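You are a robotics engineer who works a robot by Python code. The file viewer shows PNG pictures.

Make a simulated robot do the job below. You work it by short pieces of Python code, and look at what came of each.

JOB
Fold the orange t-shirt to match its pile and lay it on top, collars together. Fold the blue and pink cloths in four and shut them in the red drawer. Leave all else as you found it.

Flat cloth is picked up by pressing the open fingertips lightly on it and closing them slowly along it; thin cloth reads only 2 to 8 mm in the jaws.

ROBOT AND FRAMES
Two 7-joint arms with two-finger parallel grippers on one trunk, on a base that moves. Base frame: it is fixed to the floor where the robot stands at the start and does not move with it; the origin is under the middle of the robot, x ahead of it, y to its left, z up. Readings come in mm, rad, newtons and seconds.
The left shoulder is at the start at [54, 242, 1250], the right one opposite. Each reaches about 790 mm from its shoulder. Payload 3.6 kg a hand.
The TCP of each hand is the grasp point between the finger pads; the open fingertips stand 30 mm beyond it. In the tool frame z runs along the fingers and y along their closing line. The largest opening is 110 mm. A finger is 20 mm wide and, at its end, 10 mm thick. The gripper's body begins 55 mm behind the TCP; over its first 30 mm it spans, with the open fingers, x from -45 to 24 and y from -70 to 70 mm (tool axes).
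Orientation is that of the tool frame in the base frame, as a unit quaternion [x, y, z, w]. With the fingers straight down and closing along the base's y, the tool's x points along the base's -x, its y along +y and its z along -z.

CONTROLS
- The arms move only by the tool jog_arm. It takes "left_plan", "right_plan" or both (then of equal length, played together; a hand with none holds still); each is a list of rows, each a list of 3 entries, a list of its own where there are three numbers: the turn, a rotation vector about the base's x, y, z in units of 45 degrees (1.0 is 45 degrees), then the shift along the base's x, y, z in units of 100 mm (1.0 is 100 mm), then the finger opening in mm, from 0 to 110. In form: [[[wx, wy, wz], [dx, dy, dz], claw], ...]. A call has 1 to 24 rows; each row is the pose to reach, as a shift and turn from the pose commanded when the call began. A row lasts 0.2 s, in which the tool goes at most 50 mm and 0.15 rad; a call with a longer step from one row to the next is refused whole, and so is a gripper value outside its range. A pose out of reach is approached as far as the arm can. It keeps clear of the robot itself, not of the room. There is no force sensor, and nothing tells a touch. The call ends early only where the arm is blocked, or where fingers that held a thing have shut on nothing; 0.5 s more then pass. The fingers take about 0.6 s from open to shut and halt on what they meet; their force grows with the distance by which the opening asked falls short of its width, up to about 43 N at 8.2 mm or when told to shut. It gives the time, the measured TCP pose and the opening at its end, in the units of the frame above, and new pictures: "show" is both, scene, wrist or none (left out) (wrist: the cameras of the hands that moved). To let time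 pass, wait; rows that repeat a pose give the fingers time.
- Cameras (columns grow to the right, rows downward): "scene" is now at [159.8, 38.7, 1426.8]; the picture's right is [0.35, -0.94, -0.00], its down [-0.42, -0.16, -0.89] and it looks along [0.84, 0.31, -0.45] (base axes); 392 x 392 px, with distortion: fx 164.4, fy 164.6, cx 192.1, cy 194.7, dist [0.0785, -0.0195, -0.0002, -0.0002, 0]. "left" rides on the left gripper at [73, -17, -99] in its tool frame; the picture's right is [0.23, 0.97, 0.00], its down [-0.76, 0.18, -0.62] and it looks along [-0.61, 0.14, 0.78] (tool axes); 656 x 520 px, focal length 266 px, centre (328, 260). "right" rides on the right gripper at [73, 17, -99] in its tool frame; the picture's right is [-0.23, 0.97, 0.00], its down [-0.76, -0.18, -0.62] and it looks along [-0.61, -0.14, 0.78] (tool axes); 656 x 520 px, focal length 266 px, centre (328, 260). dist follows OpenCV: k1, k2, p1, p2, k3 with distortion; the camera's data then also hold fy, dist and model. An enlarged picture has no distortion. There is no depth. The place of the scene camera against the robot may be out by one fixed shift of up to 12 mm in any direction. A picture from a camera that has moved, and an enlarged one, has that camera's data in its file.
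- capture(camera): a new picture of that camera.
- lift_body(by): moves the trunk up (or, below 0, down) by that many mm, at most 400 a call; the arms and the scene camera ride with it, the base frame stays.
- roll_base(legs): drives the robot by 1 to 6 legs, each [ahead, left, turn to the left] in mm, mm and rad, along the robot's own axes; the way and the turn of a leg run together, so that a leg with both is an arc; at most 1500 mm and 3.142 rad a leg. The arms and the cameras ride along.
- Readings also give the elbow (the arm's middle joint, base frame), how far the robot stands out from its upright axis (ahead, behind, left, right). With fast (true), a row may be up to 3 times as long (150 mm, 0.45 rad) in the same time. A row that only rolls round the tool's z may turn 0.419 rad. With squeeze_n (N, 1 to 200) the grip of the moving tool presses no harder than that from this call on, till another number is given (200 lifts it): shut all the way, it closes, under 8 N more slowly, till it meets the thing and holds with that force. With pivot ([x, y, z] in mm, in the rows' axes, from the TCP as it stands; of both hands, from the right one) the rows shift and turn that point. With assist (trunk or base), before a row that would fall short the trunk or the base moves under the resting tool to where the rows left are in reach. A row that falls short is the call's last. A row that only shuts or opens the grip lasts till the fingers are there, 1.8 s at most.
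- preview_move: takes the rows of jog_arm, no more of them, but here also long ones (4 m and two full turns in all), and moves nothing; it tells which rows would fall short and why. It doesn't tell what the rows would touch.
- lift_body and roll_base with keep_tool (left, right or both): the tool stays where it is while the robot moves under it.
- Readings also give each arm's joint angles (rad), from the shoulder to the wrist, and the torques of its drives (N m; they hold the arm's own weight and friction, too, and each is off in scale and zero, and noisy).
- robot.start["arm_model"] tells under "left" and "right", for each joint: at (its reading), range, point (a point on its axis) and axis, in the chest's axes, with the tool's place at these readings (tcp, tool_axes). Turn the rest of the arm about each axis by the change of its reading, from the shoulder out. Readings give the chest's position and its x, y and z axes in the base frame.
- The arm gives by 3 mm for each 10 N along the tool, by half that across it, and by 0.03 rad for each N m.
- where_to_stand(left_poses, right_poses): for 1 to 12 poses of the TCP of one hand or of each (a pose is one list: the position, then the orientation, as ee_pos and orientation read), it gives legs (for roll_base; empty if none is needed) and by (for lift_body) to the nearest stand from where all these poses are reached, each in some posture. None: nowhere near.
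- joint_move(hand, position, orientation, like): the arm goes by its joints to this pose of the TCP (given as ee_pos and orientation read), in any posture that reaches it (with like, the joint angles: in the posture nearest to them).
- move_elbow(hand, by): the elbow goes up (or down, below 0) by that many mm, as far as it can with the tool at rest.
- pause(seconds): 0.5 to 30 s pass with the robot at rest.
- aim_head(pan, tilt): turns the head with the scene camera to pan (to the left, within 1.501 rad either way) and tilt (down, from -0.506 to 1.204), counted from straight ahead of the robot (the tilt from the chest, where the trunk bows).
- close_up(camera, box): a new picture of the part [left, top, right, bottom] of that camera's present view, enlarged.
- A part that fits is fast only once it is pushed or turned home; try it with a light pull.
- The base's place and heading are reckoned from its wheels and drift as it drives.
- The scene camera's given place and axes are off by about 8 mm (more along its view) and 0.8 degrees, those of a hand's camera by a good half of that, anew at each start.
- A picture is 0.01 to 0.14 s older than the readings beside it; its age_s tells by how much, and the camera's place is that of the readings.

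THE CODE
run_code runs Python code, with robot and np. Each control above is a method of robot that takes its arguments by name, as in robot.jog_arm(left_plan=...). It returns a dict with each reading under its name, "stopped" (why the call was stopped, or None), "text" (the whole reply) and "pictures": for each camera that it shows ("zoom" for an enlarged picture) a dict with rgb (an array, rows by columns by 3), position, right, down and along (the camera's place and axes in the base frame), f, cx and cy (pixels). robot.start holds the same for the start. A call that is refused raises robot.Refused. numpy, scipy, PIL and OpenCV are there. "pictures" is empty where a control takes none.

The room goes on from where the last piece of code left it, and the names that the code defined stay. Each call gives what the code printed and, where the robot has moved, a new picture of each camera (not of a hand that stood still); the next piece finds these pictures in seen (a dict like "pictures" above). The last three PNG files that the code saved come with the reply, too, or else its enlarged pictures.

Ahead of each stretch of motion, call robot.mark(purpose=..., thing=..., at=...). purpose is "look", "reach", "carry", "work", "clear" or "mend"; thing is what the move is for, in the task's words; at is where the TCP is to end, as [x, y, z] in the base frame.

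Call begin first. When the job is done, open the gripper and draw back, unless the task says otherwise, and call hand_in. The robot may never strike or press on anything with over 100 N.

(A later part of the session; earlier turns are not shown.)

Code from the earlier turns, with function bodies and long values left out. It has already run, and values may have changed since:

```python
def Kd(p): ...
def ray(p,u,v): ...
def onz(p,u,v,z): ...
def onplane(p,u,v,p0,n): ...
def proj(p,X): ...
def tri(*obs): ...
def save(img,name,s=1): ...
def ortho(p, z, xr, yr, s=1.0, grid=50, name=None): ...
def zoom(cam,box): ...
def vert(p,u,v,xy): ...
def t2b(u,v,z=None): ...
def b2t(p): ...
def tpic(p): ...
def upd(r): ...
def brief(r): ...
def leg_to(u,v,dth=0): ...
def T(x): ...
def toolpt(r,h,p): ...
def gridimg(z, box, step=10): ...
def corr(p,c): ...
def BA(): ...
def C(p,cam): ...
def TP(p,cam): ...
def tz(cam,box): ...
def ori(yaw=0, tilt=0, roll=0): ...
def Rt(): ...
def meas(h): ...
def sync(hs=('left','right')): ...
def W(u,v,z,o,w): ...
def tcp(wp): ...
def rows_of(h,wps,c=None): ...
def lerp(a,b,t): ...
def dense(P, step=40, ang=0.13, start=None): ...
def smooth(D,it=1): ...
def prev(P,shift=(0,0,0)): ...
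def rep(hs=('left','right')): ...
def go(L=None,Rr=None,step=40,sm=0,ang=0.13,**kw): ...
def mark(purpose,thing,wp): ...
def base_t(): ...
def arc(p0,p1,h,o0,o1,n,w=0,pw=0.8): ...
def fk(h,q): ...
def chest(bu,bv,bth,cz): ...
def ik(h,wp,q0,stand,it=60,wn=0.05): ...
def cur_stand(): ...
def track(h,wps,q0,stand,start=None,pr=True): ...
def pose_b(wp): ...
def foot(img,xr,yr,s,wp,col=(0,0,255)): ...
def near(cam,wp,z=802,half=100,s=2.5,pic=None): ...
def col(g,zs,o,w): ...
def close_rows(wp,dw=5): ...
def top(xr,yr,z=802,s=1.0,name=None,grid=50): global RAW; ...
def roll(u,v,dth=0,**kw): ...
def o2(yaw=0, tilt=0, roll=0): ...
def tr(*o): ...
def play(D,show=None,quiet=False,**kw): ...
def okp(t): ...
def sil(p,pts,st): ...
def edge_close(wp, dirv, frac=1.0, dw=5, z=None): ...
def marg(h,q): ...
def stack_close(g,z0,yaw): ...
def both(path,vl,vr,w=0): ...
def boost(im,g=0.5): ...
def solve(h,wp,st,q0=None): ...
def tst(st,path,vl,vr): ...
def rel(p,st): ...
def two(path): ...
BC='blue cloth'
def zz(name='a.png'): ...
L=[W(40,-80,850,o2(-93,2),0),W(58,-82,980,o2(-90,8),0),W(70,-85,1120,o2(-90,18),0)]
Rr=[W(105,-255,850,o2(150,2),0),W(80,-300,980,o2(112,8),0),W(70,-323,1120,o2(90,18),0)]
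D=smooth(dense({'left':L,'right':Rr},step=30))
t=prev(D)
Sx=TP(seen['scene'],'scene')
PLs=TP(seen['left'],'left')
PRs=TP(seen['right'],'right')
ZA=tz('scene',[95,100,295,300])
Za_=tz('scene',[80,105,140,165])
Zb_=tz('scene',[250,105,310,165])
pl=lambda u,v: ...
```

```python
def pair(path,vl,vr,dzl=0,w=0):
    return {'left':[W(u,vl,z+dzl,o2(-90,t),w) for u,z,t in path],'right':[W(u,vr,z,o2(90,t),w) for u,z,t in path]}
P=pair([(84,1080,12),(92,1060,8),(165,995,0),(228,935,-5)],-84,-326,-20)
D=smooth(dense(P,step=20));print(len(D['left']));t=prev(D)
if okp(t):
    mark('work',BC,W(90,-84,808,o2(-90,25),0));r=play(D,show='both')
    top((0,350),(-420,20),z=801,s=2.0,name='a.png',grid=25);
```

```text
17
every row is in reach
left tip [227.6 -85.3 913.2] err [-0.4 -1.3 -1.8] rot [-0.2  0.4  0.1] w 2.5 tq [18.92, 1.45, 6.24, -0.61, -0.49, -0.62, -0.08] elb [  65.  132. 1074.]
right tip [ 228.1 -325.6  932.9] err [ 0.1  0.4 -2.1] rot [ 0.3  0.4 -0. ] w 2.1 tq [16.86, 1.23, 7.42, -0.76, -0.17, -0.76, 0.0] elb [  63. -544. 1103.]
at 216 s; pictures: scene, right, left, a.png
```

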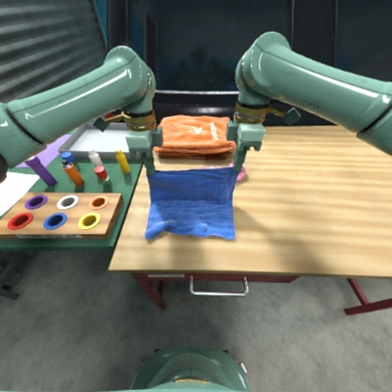

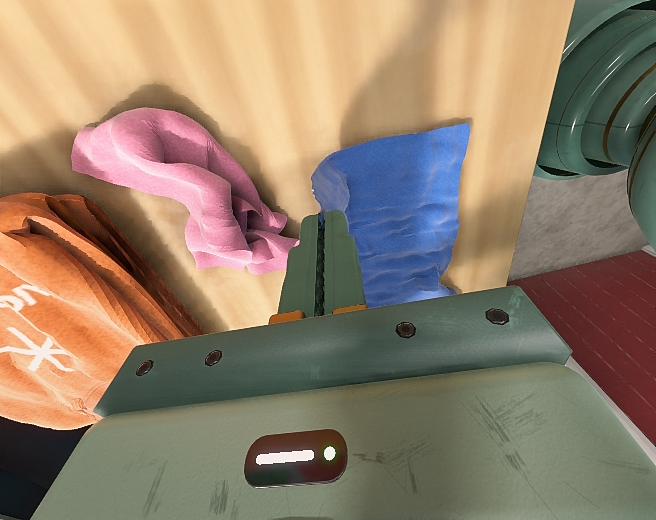

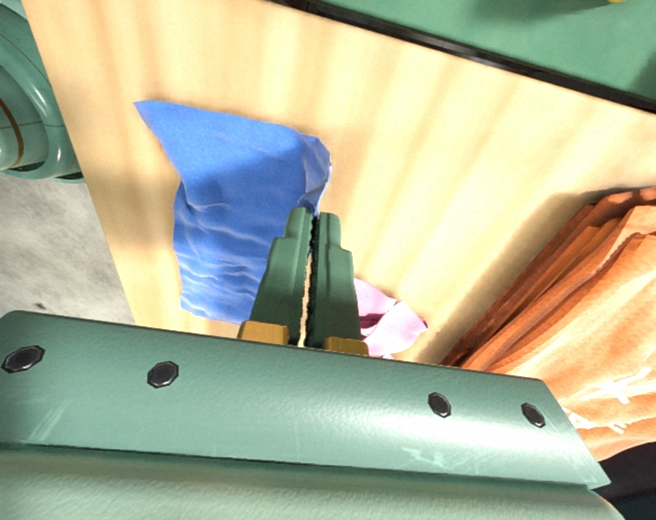

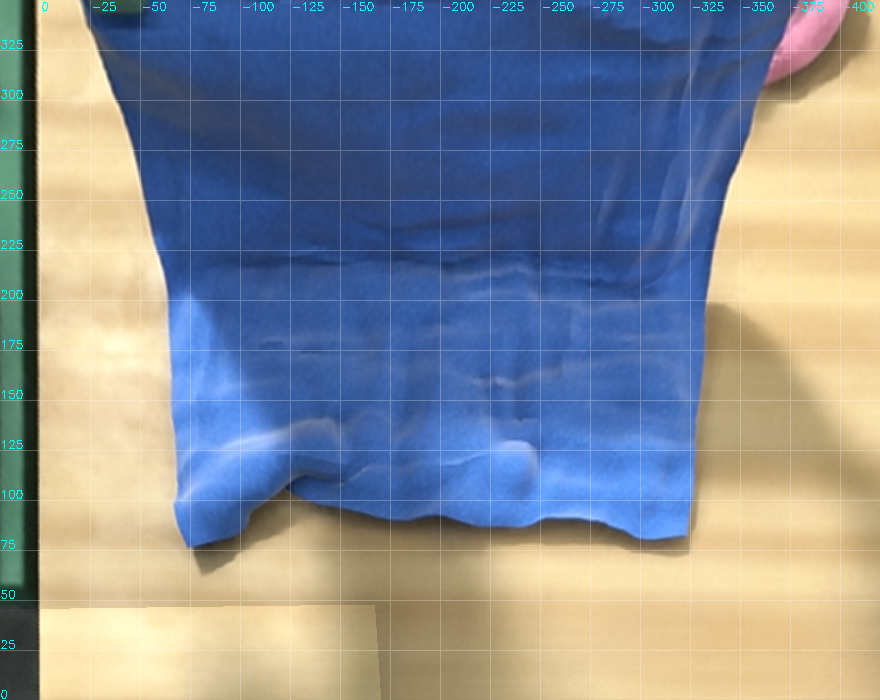

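```python
Sx=TP(seen['scene'],'scene');PLs=TP(seen['left'],'left');PRs=TP(seen['right'],'right')
a=proj(Sx,[[77,-75,801],[83,-323,801]])
tr((Sx,*a[0]),(PLs,135,101));tr((Sx,*a[1]),(PRs,470,122))
L=[W(215,-84,908,o2(-90,0),0),W(160,-83,868,o2(-90,10),0),W(118,-81,832,o2(-90,19),0),W(104,-80,814,o2(-90,24),0)]
Rr=[W(215,-324,924,o2(90,0),0),W(160,-322,876,o2(90,10),0),W(116,-320,835,o2(90,19),0),W(101,-319,815,o2(90,24),0)]
D=smooth(dense({'left':L,'right':Rr},step=18));print(len(D['left']));t=prev(D)
if okp(t):
    r=play(D,show='both')
    top((20,280),(-400,0),z=803,s=2.4,name='a.png',grid=25);
```

```text
[ 72.8 -78.5 810.1] [0.8, 0.8]
[  80.8 -322.6  804.7] [0.7, 0.7]
13
every row is in reach
left tip [103.5 -80.9 812.8] err [-0.5 -0.9 -1.2] rot [-0.2  0.2 -0.2] w 2.5 tq [13.43, 0.39, 5.73, 0.71, -0.38, -0.35, -0.12] elb [  1. 207. 977.]
right tip [ 100.9 -319.2  814.6] err [-0.1 -0.2 -0.4] rot [ 0.3  0.2 -0.1] w 2.1 tq [11.17, 0.26, 5.93, 1.55, -0.34, -0.47, 0.12] elb [  15. -609.  999.]
at 219 s; pictures: scene, right, left, a.png
```

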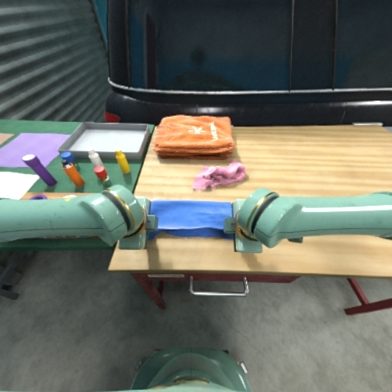

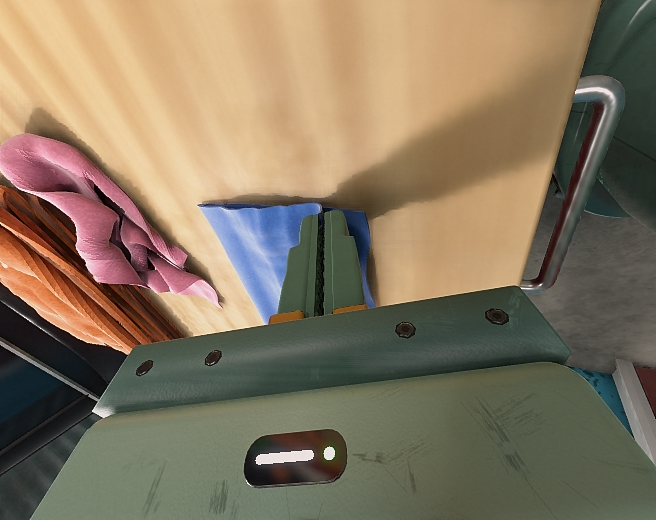

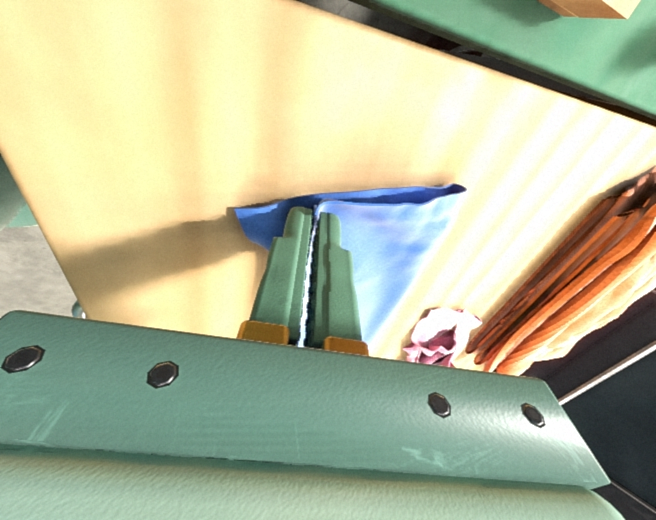

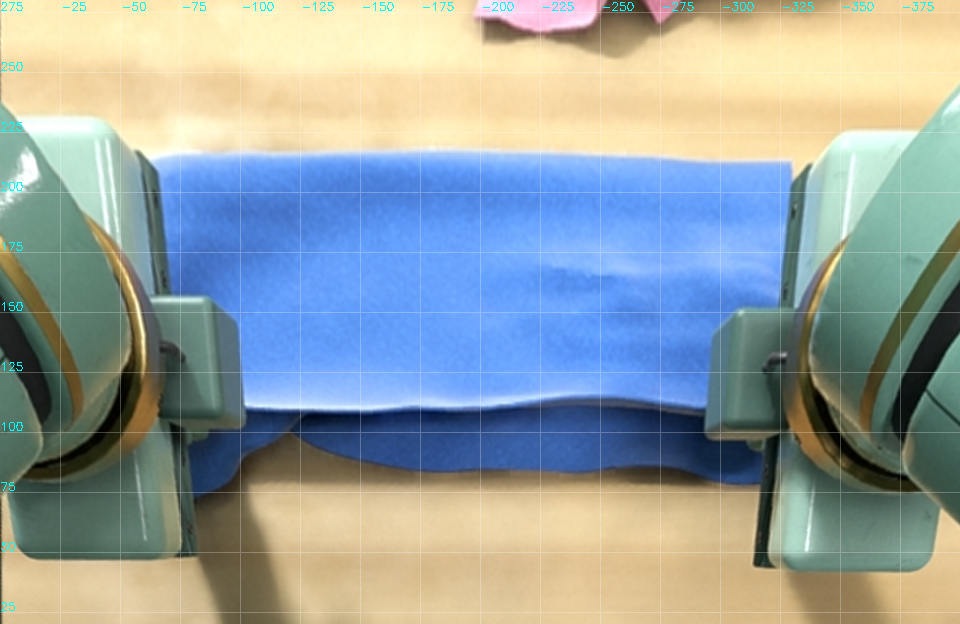

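```python
def rel2(path,vl,vr):
    return {'left':[W(ul,vl,z,o2(-90,t),w) for ul,ur,z,t,w in path],'right':[W(ur,vr,z+1,o2(90,t),w) for ul,ur,z,t,w in path]}
D=rel2([(96,95,811,24,0),(91,91,809,24,0),(91,91,809,24,0),(89,89,812,24,20),(82,82,822,22,24),(76,76,845,16,28),(78,78,875,10,32),(85,85,900,4,32)],-80,-319)
t=prev(D)
if okp(t):
    mark('clear',BC,D['left'][-1]);r=play(D,show='both')
    top((20,280),(-400,0),z=803,s=2.4,name='a.png',grid=25);
```

```text
every row is in reach
left tip [ 85.1 -79.9 899.1] err [ 0.1  0.1 -0.9] rot [ 0.1  0.2 -0. ] w 32.2 tq [15.17, -0.68, 6.41, -0.86, -0.14, -0.12, 0.02] elb [  32.  201. 1062.]
right tip [  85.9 -318.9  900.5] err [ 0.9  0.1 -0.5] rot [-0.1  0.2  0. ] w 32.0 tq [12.55, -0.16, 6.52, 0.35, -0.01, -0.09, 0.02] elb [  36. -604. 1082.]
at 221 s; pictures: scene, right, left, a.png
```

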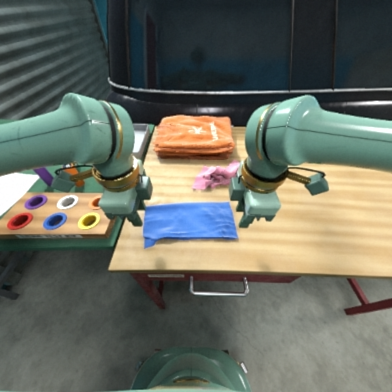

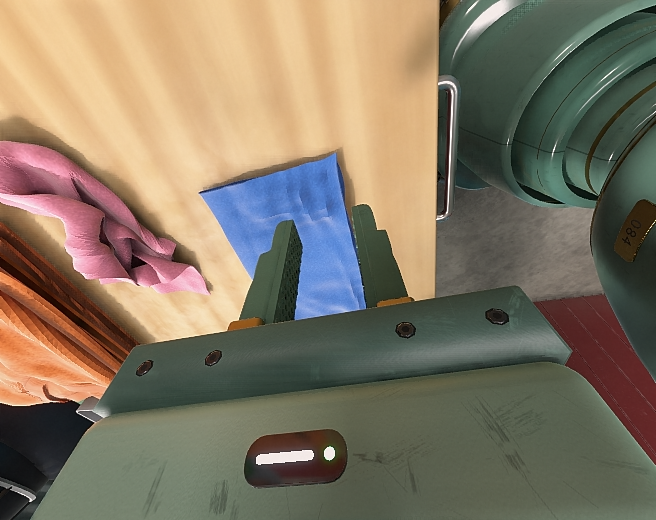

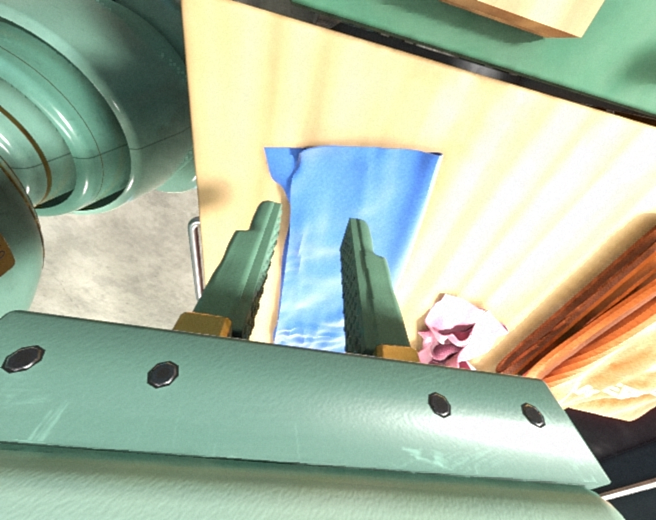

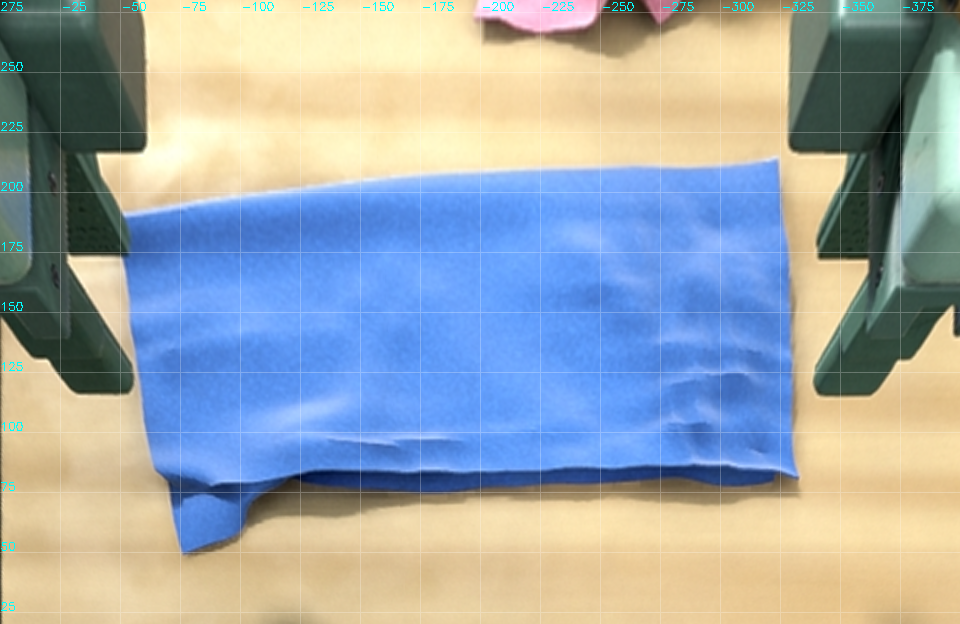

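```python
Zc_=tz('left',[250,125,370,220]);save(Zc_['rgb'],'a.png',1.5)
Zd_=tz('scene',[135,215,180,260]);save(Zd_['rgb'],'b.png',2.2)
Ze_=tz('left',[250,115,460,281]);save(Ze_['rgb'],'c.png',1.5)
```

```text
at 221 s; pictures: a.png, b.png, c.png
```

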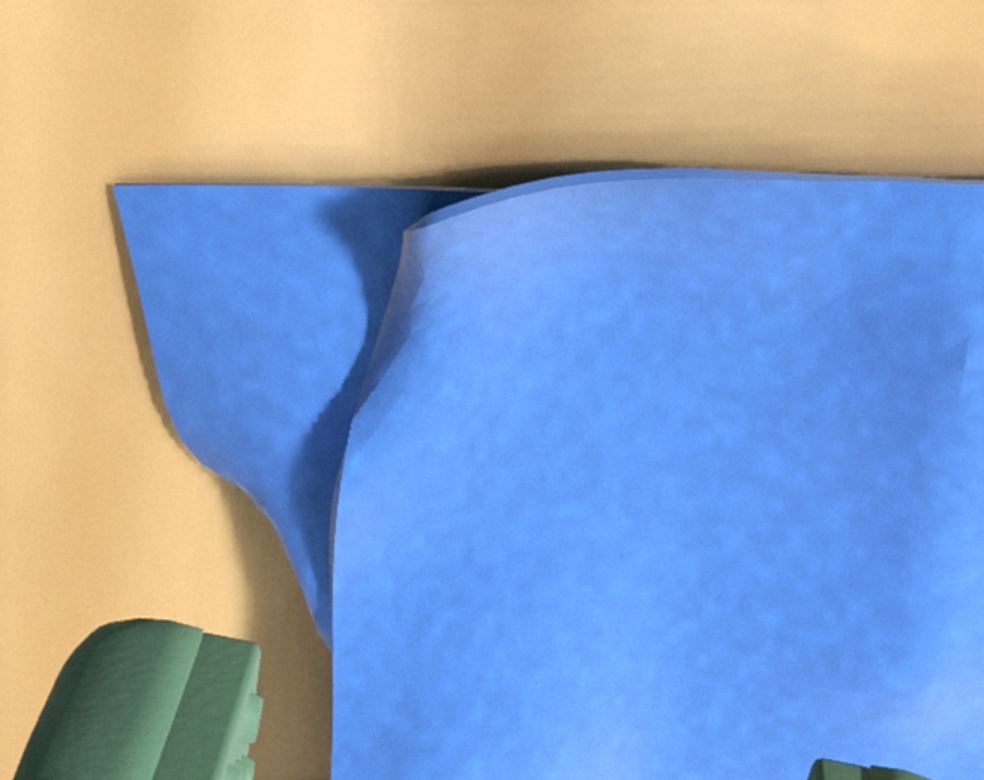

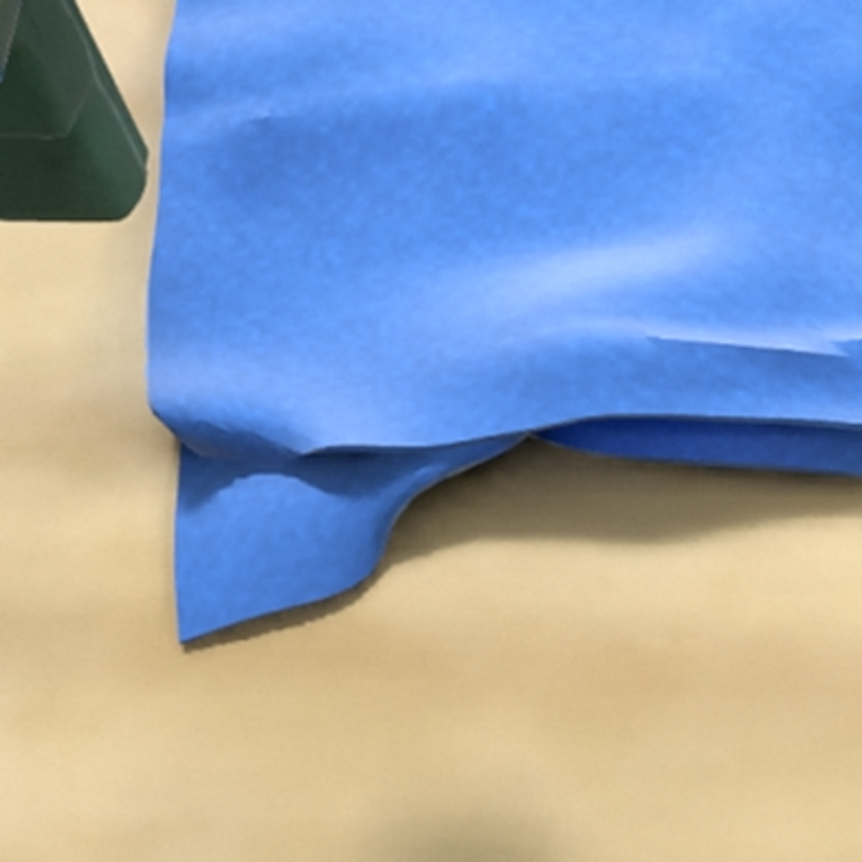

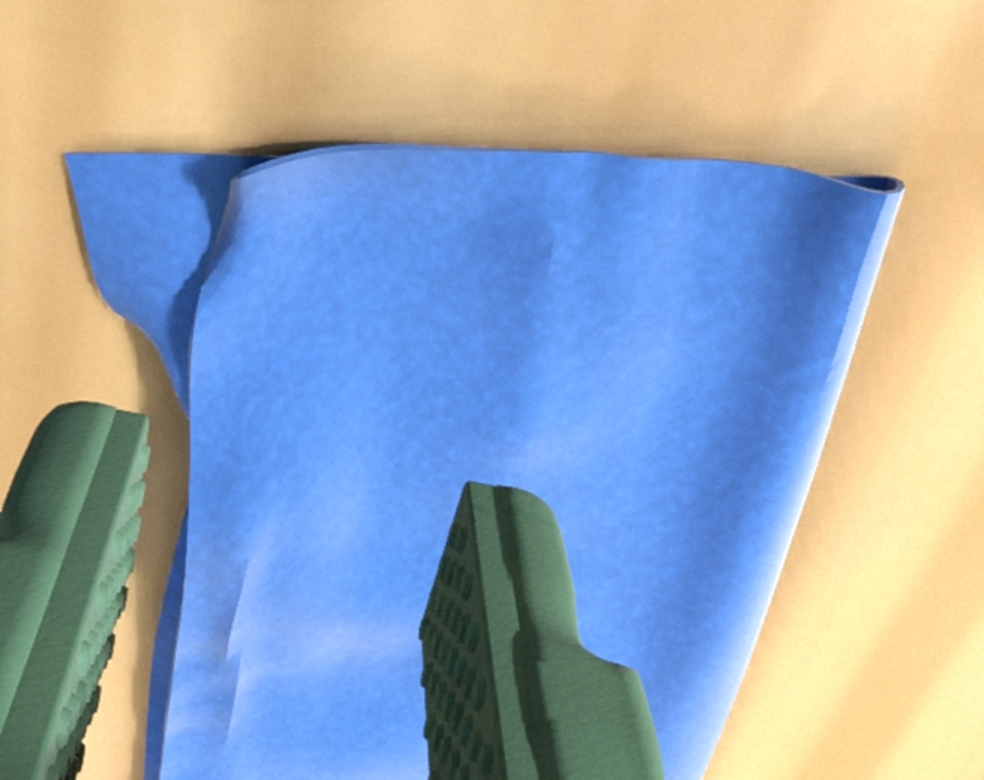

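```python
tr((Zc_,405/1.5,230/1.5),(Zd_,153/2.2,410/2.2));tr((Zc_,353/1.5,418/1.5),(Zd_,300/2.2,456/2.2));tr((Zc_,114/1.5,184/1.5),(Zd_,181/2.2,642/2.2));tr((Zc_,331/1.5,648/1.5),(Zd_,530/2.2,433/2.2));
print(onz(Ze_,903/1.5,186/1.5,805))
```

```text
[ 74.6 -70.7 820.9] [0.5, 0.5]
[ 72.3 -90.7 813.1] [0.1, 0.1]
[ 48.3 -76.9 804.8] [0.0, 0.0]
[  76.3 -120.1  807.2] [3.1, 3.1]
[184.89417608 -53.52808697 805.        ]
at 221 s; pictures: none, as the robot has not moved
```

```python
oL=o2(-90,4)
mark('mend',BC,W(68,-80,810,o2(-90,15),0))
r=go([W(76,-80,840,oL,26),W(75,-80,807,oL,26)],step=25,show='wrist')
save(zoom('left',[230,150,400,285])['rgb'],'a.png',1.3)
```

```text
left tip [ 75.1 -80.1 805.4] err [ 0.1 -0.1 -1.6] rot [ 0.   0.3 -0. ] w 26.0 tq [14.33, 0.65, 6.74, 1.06, -0.23, -0.05, -0.02] elb [  9. 202. 987.]
at 223 s; pictures: scene, left, a.png
```

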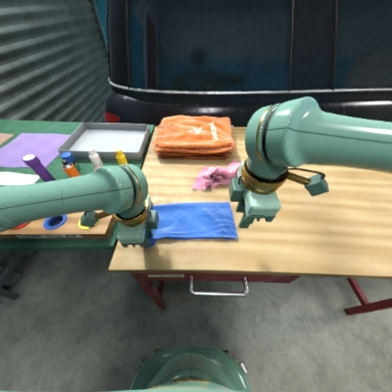

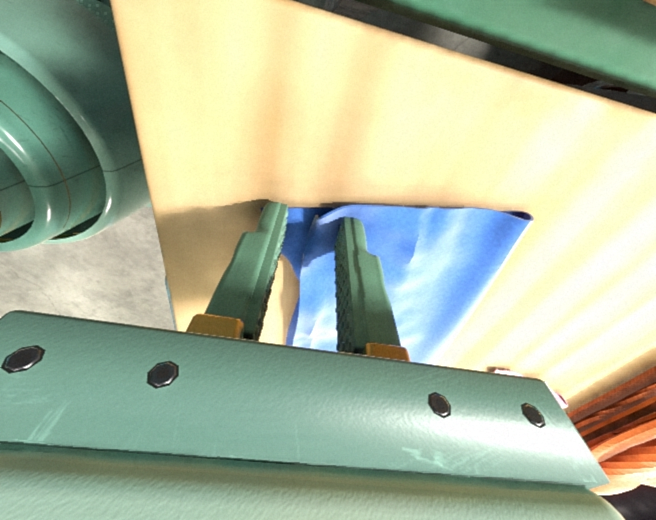

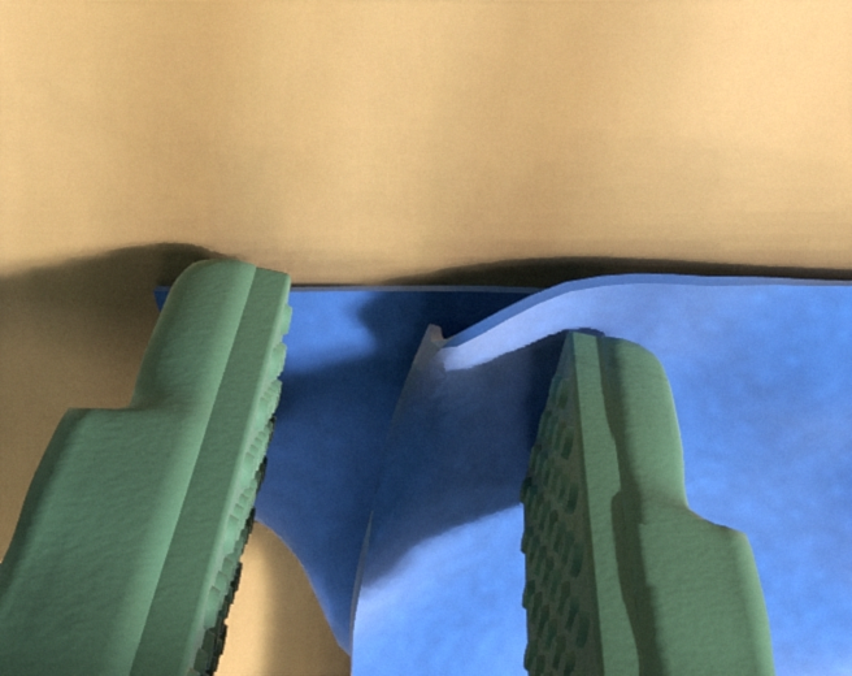

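```python
D={'left':edge_close(W(75,-80,808.3,oL,26),[1,0,0],0.3,dw=4)+[W(82,-80,825,oL,0),W(92,-80,845,oL,0),W(104,-80,865,oL,0),W(112,-80,880,oL,0)]}
r=play(D,show='both')
save(zoom('left',[200,110,460,316])['rgb'],'a.png',1.3);save(zoom('scene',[125,185,205,265])['rgb'],'b.png',2)
```

```text
left tip [112.3 -80.1 879.3] err [ 0.3 -0.1 -0.7] rot [ 0.1  0.1 -0. ] w 1.8 tq [15.05, -0.74, 6.55, -0.49, -0.28, -0.1, -0.03] elb [  32.  196. 1042.]
at 225 s; pictures: scene, left, a.png, b.png
```

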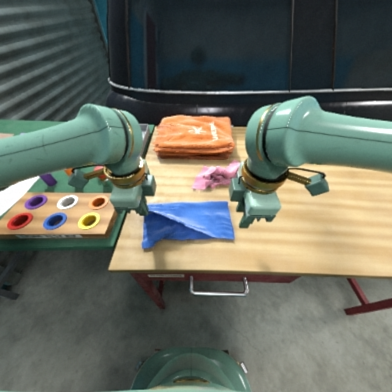

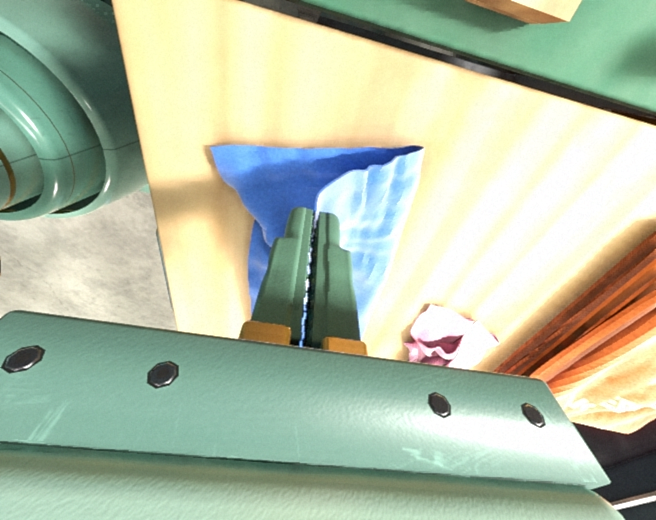

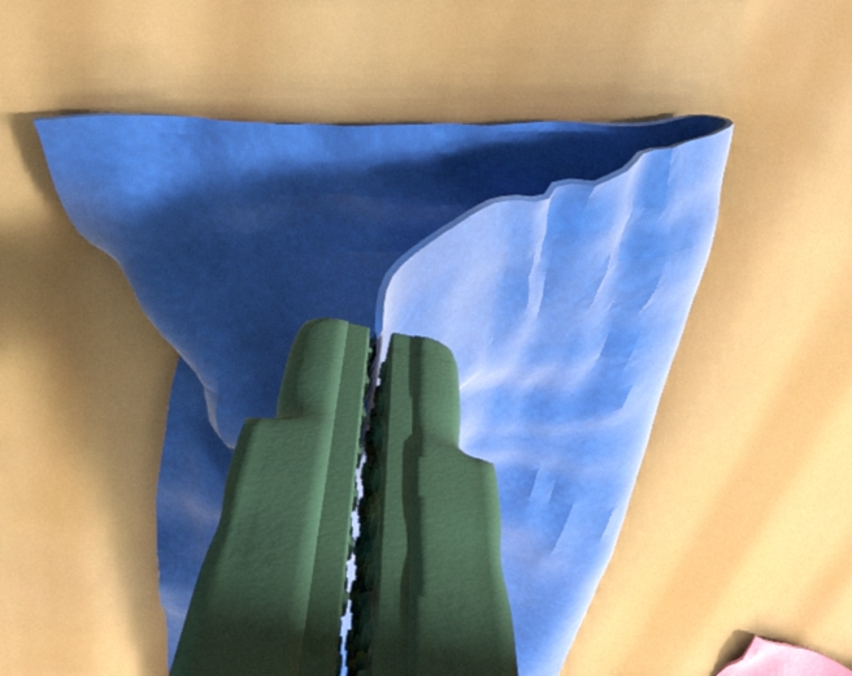

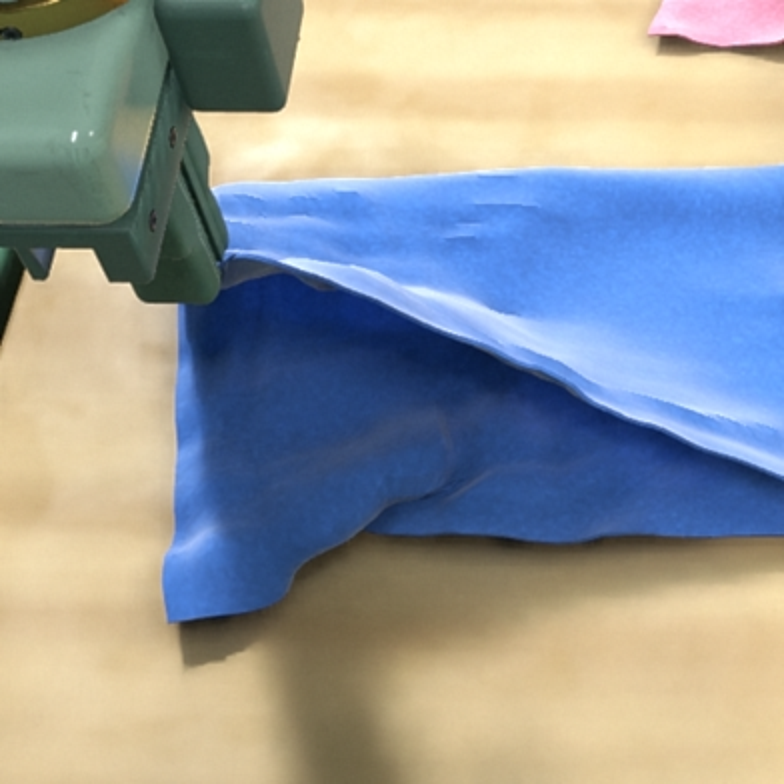

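```python
L=[W(140,-80,908,o2(-90,2),0),W(156,-80,920,o2(-90,2),0),W(140,-80,897,o2(-90,6),0),W(112,-80,866,o2(-90,11),0),W(83,-81,833,o2(-90,15),0),W(66,-82,812,o2(-90,17),0)]
D=dense({'left':L},step=16);print(len(D['left']));t=prev(D)
if okp(t):
    r=play(D,show='both');save(zoom('left',[200,130,480,352])['rgb'],'a.png',1.3)
    PLs=TP(r['pictures']['left'],'left');ortho(PLs,804,(20,220),(-130,-30),s=4,grid=25,name='b.png')
```

```text
15
every row is in reach
left tip [ 65.7 -82.3 810.6] err [-0.3 -0.3 -1.4] rot [-0.1  0.3  0.1] w 1.8 tq [12.83, 0.2, 6.34, 0.73, -0.29, -0.13, -0.11] elb [  6. 205. 984.]
at 229 s; pictures: scene, left, a.png, b.png
```

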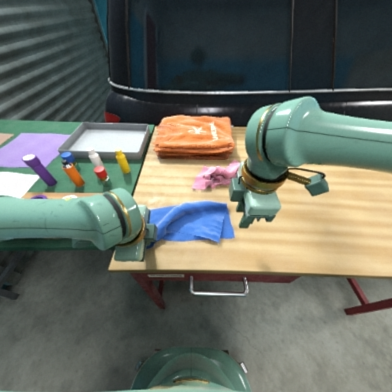

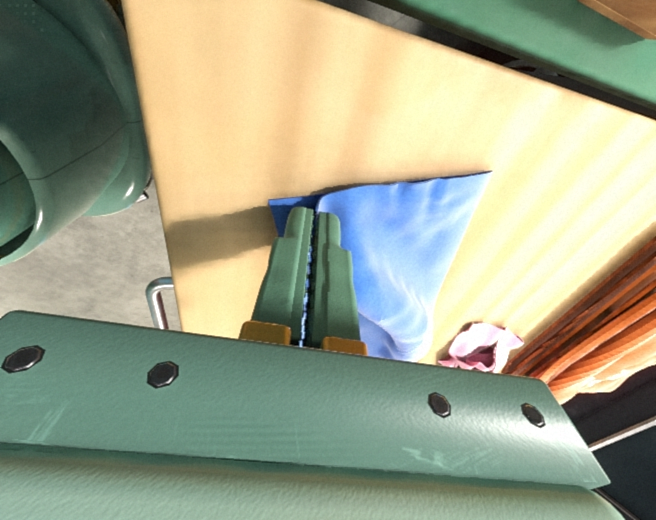

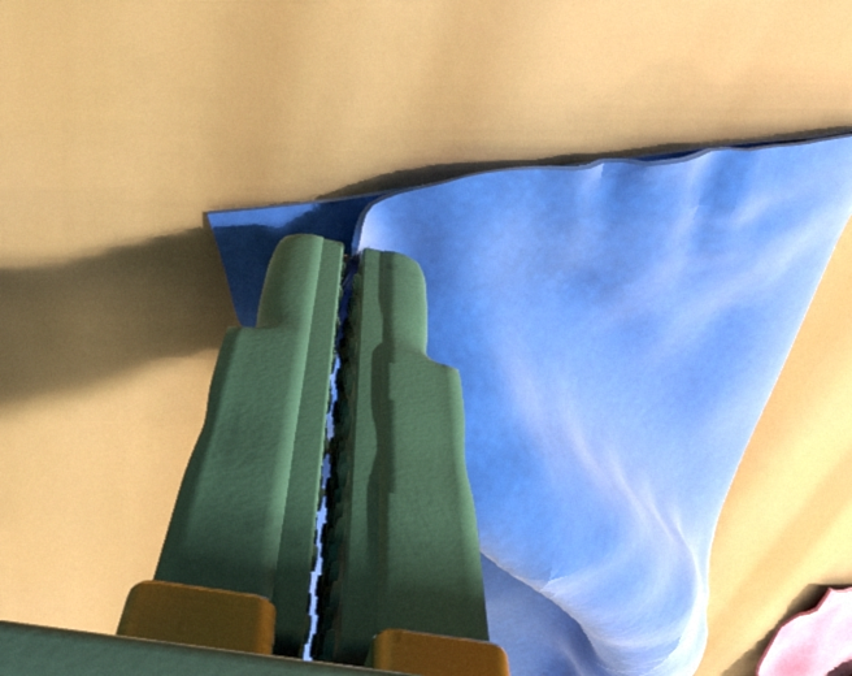

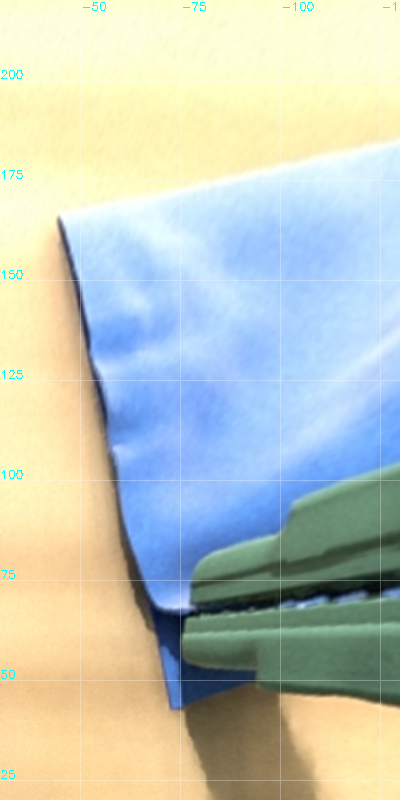

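```python
L=[W(64,-82,810,o2(-90,17),0),W(62,-82,813,o2(-90,17),20),W(55,-82,822,o2(-90,14),24),W(50,-82,845,o2(-90,9),28),W(55,-75,875,o2(-90,5),32),W(70,-62,900,o2(-90,2),32)]
mark('clear',BC,L[-1]);r=play({'left':L},show='both')
top((20,280),(-400,0),z=803,s=2.4,name='a.png',grid=25);
```

```text
left tip [ 70.  -62.  899.1] err [-0.  -0.  -0.9] rot [-0.1  0.2 -0. ] w 32.4 tq [13.79, 0.12, 6.94, -1.05, -0.09, 0.07, -0.1] elb [  20.  219. 1063.]
at 230 s; pictures: scene, left, a.png
```

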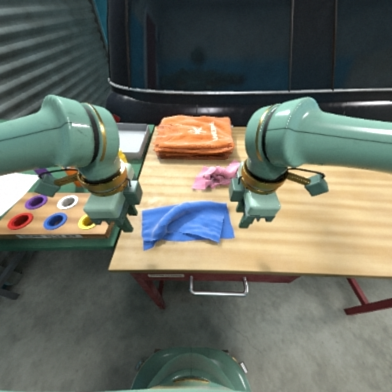

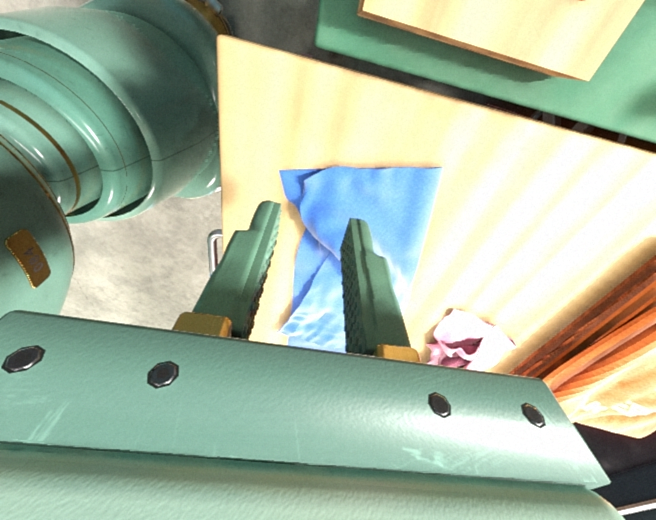

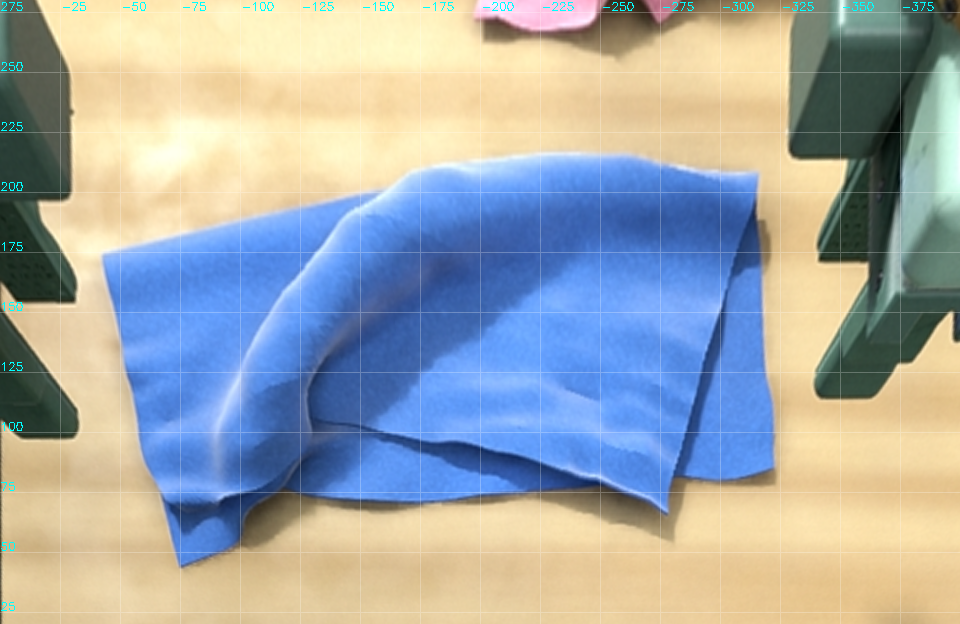

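```python
rep()
```

```text
left tip [ 70.  -62.  899.1] err [-0.  -0.  -0.9] rot [-0.1  0.2 -0. ] w 32.4 tq [13.79, 0.12, 6.94, -1.05, -0.09, 0.07, -0.1] elb [  20.  219. 1063.]
right tip [  85.5 -319.4  899.9] err [ 0.5 -0.4 -1.1] rot [-0.1  0.2  0. ] w 32.0 tq [13.4, -0.32, 7.45, -0.12, 0.06, 0.02, 0.03] elb [  36. -604. 1082.]
at 230 s; pictures: none, as the robot has not moved
```

```python
img=top((0,470),(-600,0),z=802,s=1.8,name='top.png')
pl=robot.capture(camera='left')['pictures']['left']; pr=robot.capture(camera='right')['pictures']['right']
a=ortho(TP(pl,'left'),802,(0,260),(-350,0),s=2.4,grid=25); b=ortho(TP(pr,'right'),802,(0,260),(-380,-30),s=2.4,grid=25)
save(np.hstack([a,b]),'wr.png')
save(np.hstack([pl['rgb'],pr['rgb']]),'raw.png')
```

```text
at 230 s; pictures: top.png, wr.png, raw.png
```

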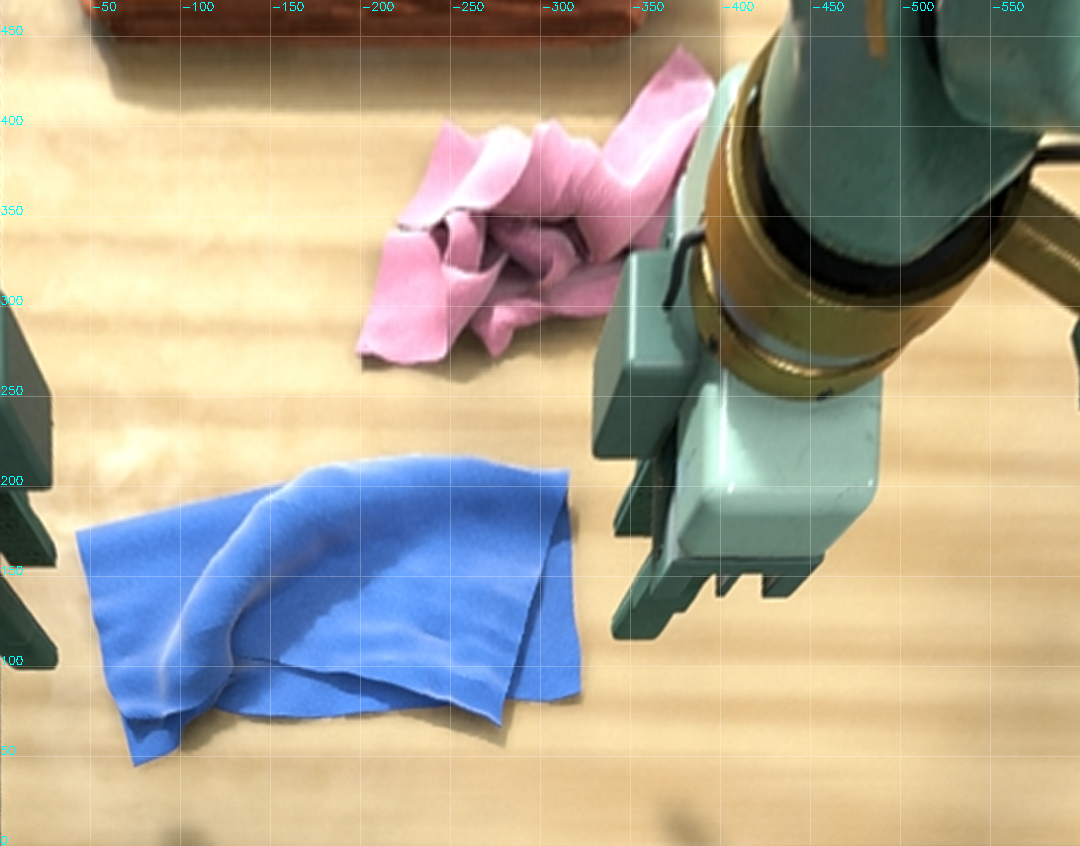

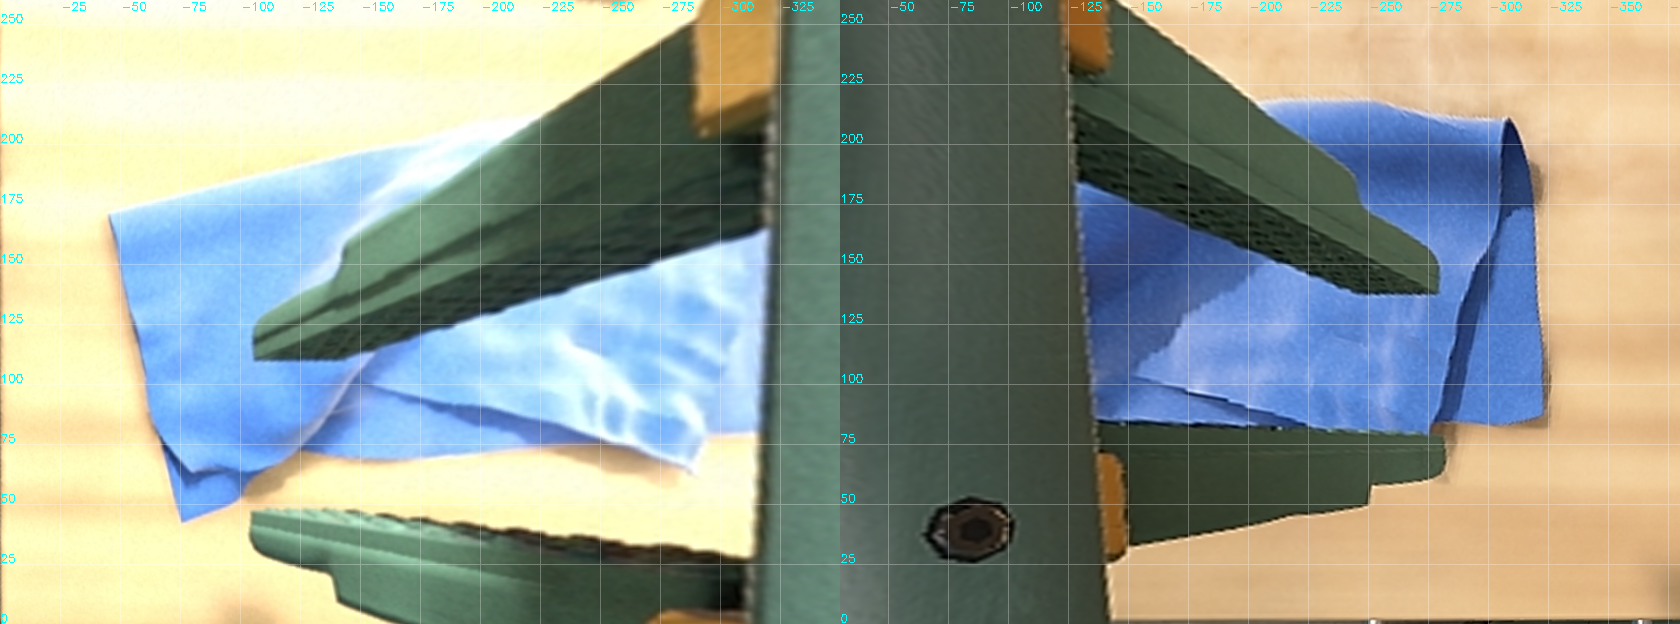

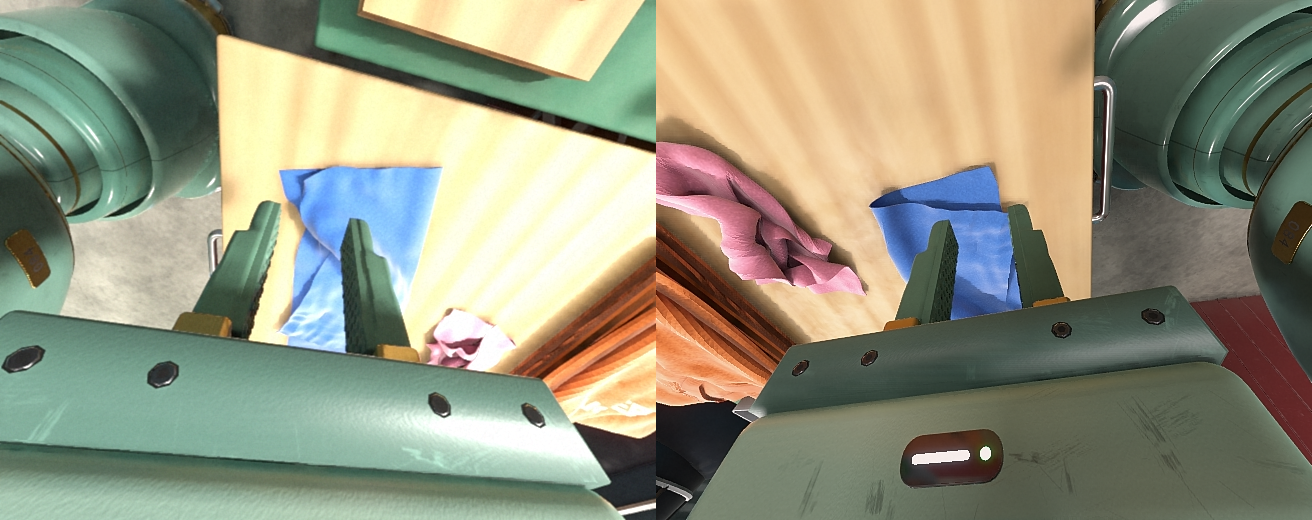

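```python
ps=TP(robot.capture(camera='scene')['pictures']['scene'],'scene')
def zat(cam,P,half,pic=None):
    p=pic or TP(robot.capture(camera=cam)['pictures'][cam],cam)
    u,v=proj(p,[P])[0]
    H,Wd=p['rgb'].shape[:2]
    x0=int(np.clip(u-half,0,Wd-2*half));y0=int(np.clip(v-half,0,H-2*half))
    return tz(cam,[x0,y0,x0+2*half,y0+2*half])
ZL=zat('left',(75,-85,805),50); ZS=zat('scene',(75,-85,805),33)
print(ZL['rgb'].shape,ZS['rgb'].shape)
def hs(*ims):
    h=max(i.shape[0] for i in ims)
    return np.hstack([np.pad(i,((0,h-i.shape[0]),(0,0),(0,0))) for i in ims])
save(hs(ZL['rgb'],ZS['rgb']),'a.png')
ZR=zat('right',(85,-290,805),60); ZS2=zat('scene',(80,-290,805),33)
save(hs(ZR['rgb'],ZS2['rgb']),'b.png')
```

```text
(520, 656, 3) (392, 392, 3)
at 230 s; pictures: a.png, b.png
```

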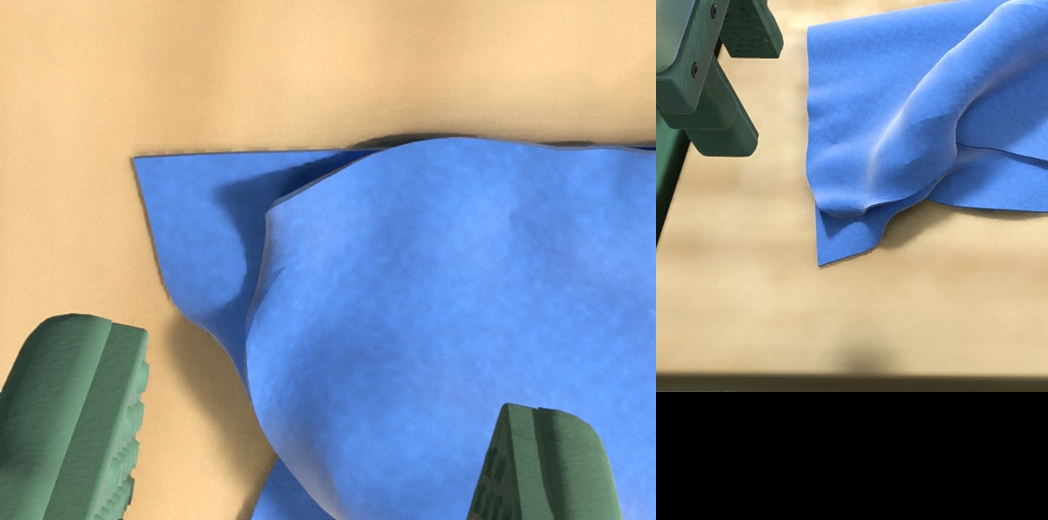

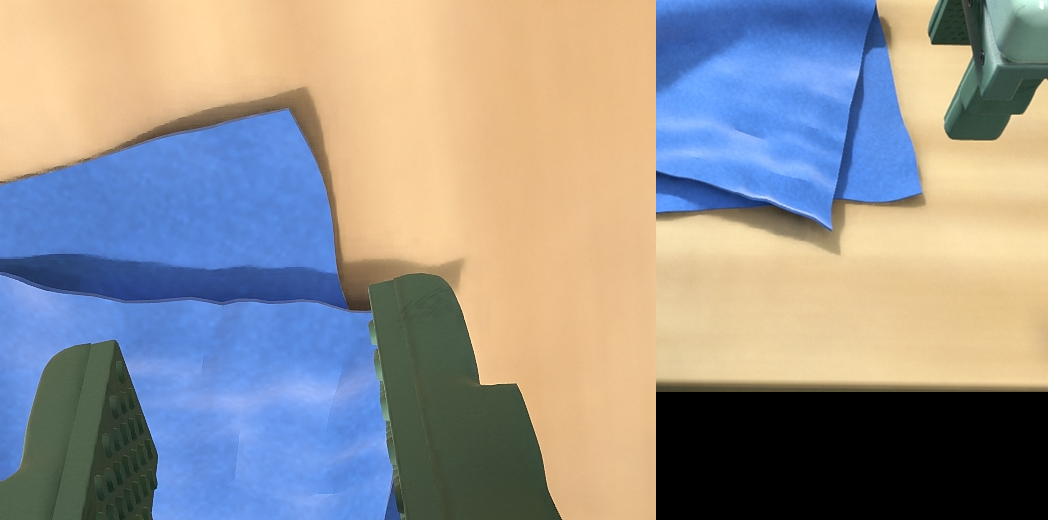

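```python
tr((ZL,270,205),(ZS,172,216)); tr((ZL,134,157),(ZS,163,267)); tr((ZL,175,303),(ZS,220,248))
ZL2=zat('left',(70,-282,805),44); ZS3=zat('scene',(75,-85,805),20); ZS4=zat('scene',(75,-280,805),20)
save(hs(ZL2['rgb'],ZS3['rgb'],ZS4['rgb']),'a.png')
```

```text
[ 64.3 -76.3 808.7] [0.3, 0.3]
[ 42.8 -75.4 803.3] [0.3, 0.3]
[ 52.2 -98.9 802.3] [0.4, 0.4]
at 230 s; pictures: a.png
```

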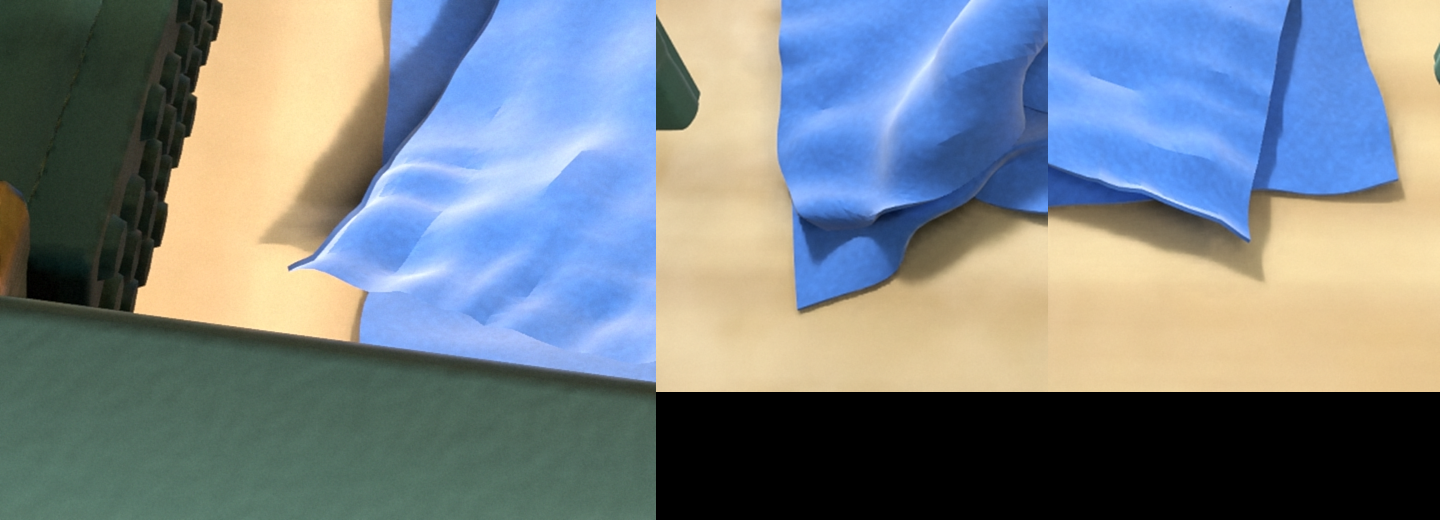

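```python
tr((ZL2,289,268),(ZS4,201,241))
gl=W(74,-78,803.5,o2(-90,2),36); gr=W(77,-268,805.5,o2(90,2),36)
mark('mend',BC,gl)
P={'left':[W(73,-76,850,o2(-90,2),36),W(74,-78,828,o2(-90,2),36)],'right':[W(78,-273,850,o2(90,2),36),W(77,-268,830,o2(90,2),36)]}
D=dense(P,35); print(okp(prev(D)))
r=play(D,show='wrist')
a=near('left',gl,z=808,half=70,s=4,pic=r['pictures']['left']); b=near('right',gr,z=808,half=70,s=4,pic=r['pictures']['right'])
save(hs(a,b),'a.png')
```

```text
[  61.5 -276.6  811.6] [0.1, 0.1]
every row is in reach
True
left tip [ 73.9 -78.3 826.3] err [-0.1 -0.3 -1.7] rot [-0.1  0.2 -0. ] w 36.3 tq [14.66, 0.88, 6.93, 0.69, -0.16, -0.02, -0.04] elb [  14.  204. 1002.]
right tip [  77.  -268.7  828.6] err [-0.  -0.7 -1.4] rot [ 0.2  0.2 -0. ] w 36.1 tq [12.73, -0.45, 7.73, 1.37, -0.01, -0.06, 0.04] elb [  49. -557. 1025.]
at 232 s; pictures: scene, right, left, a.png
```

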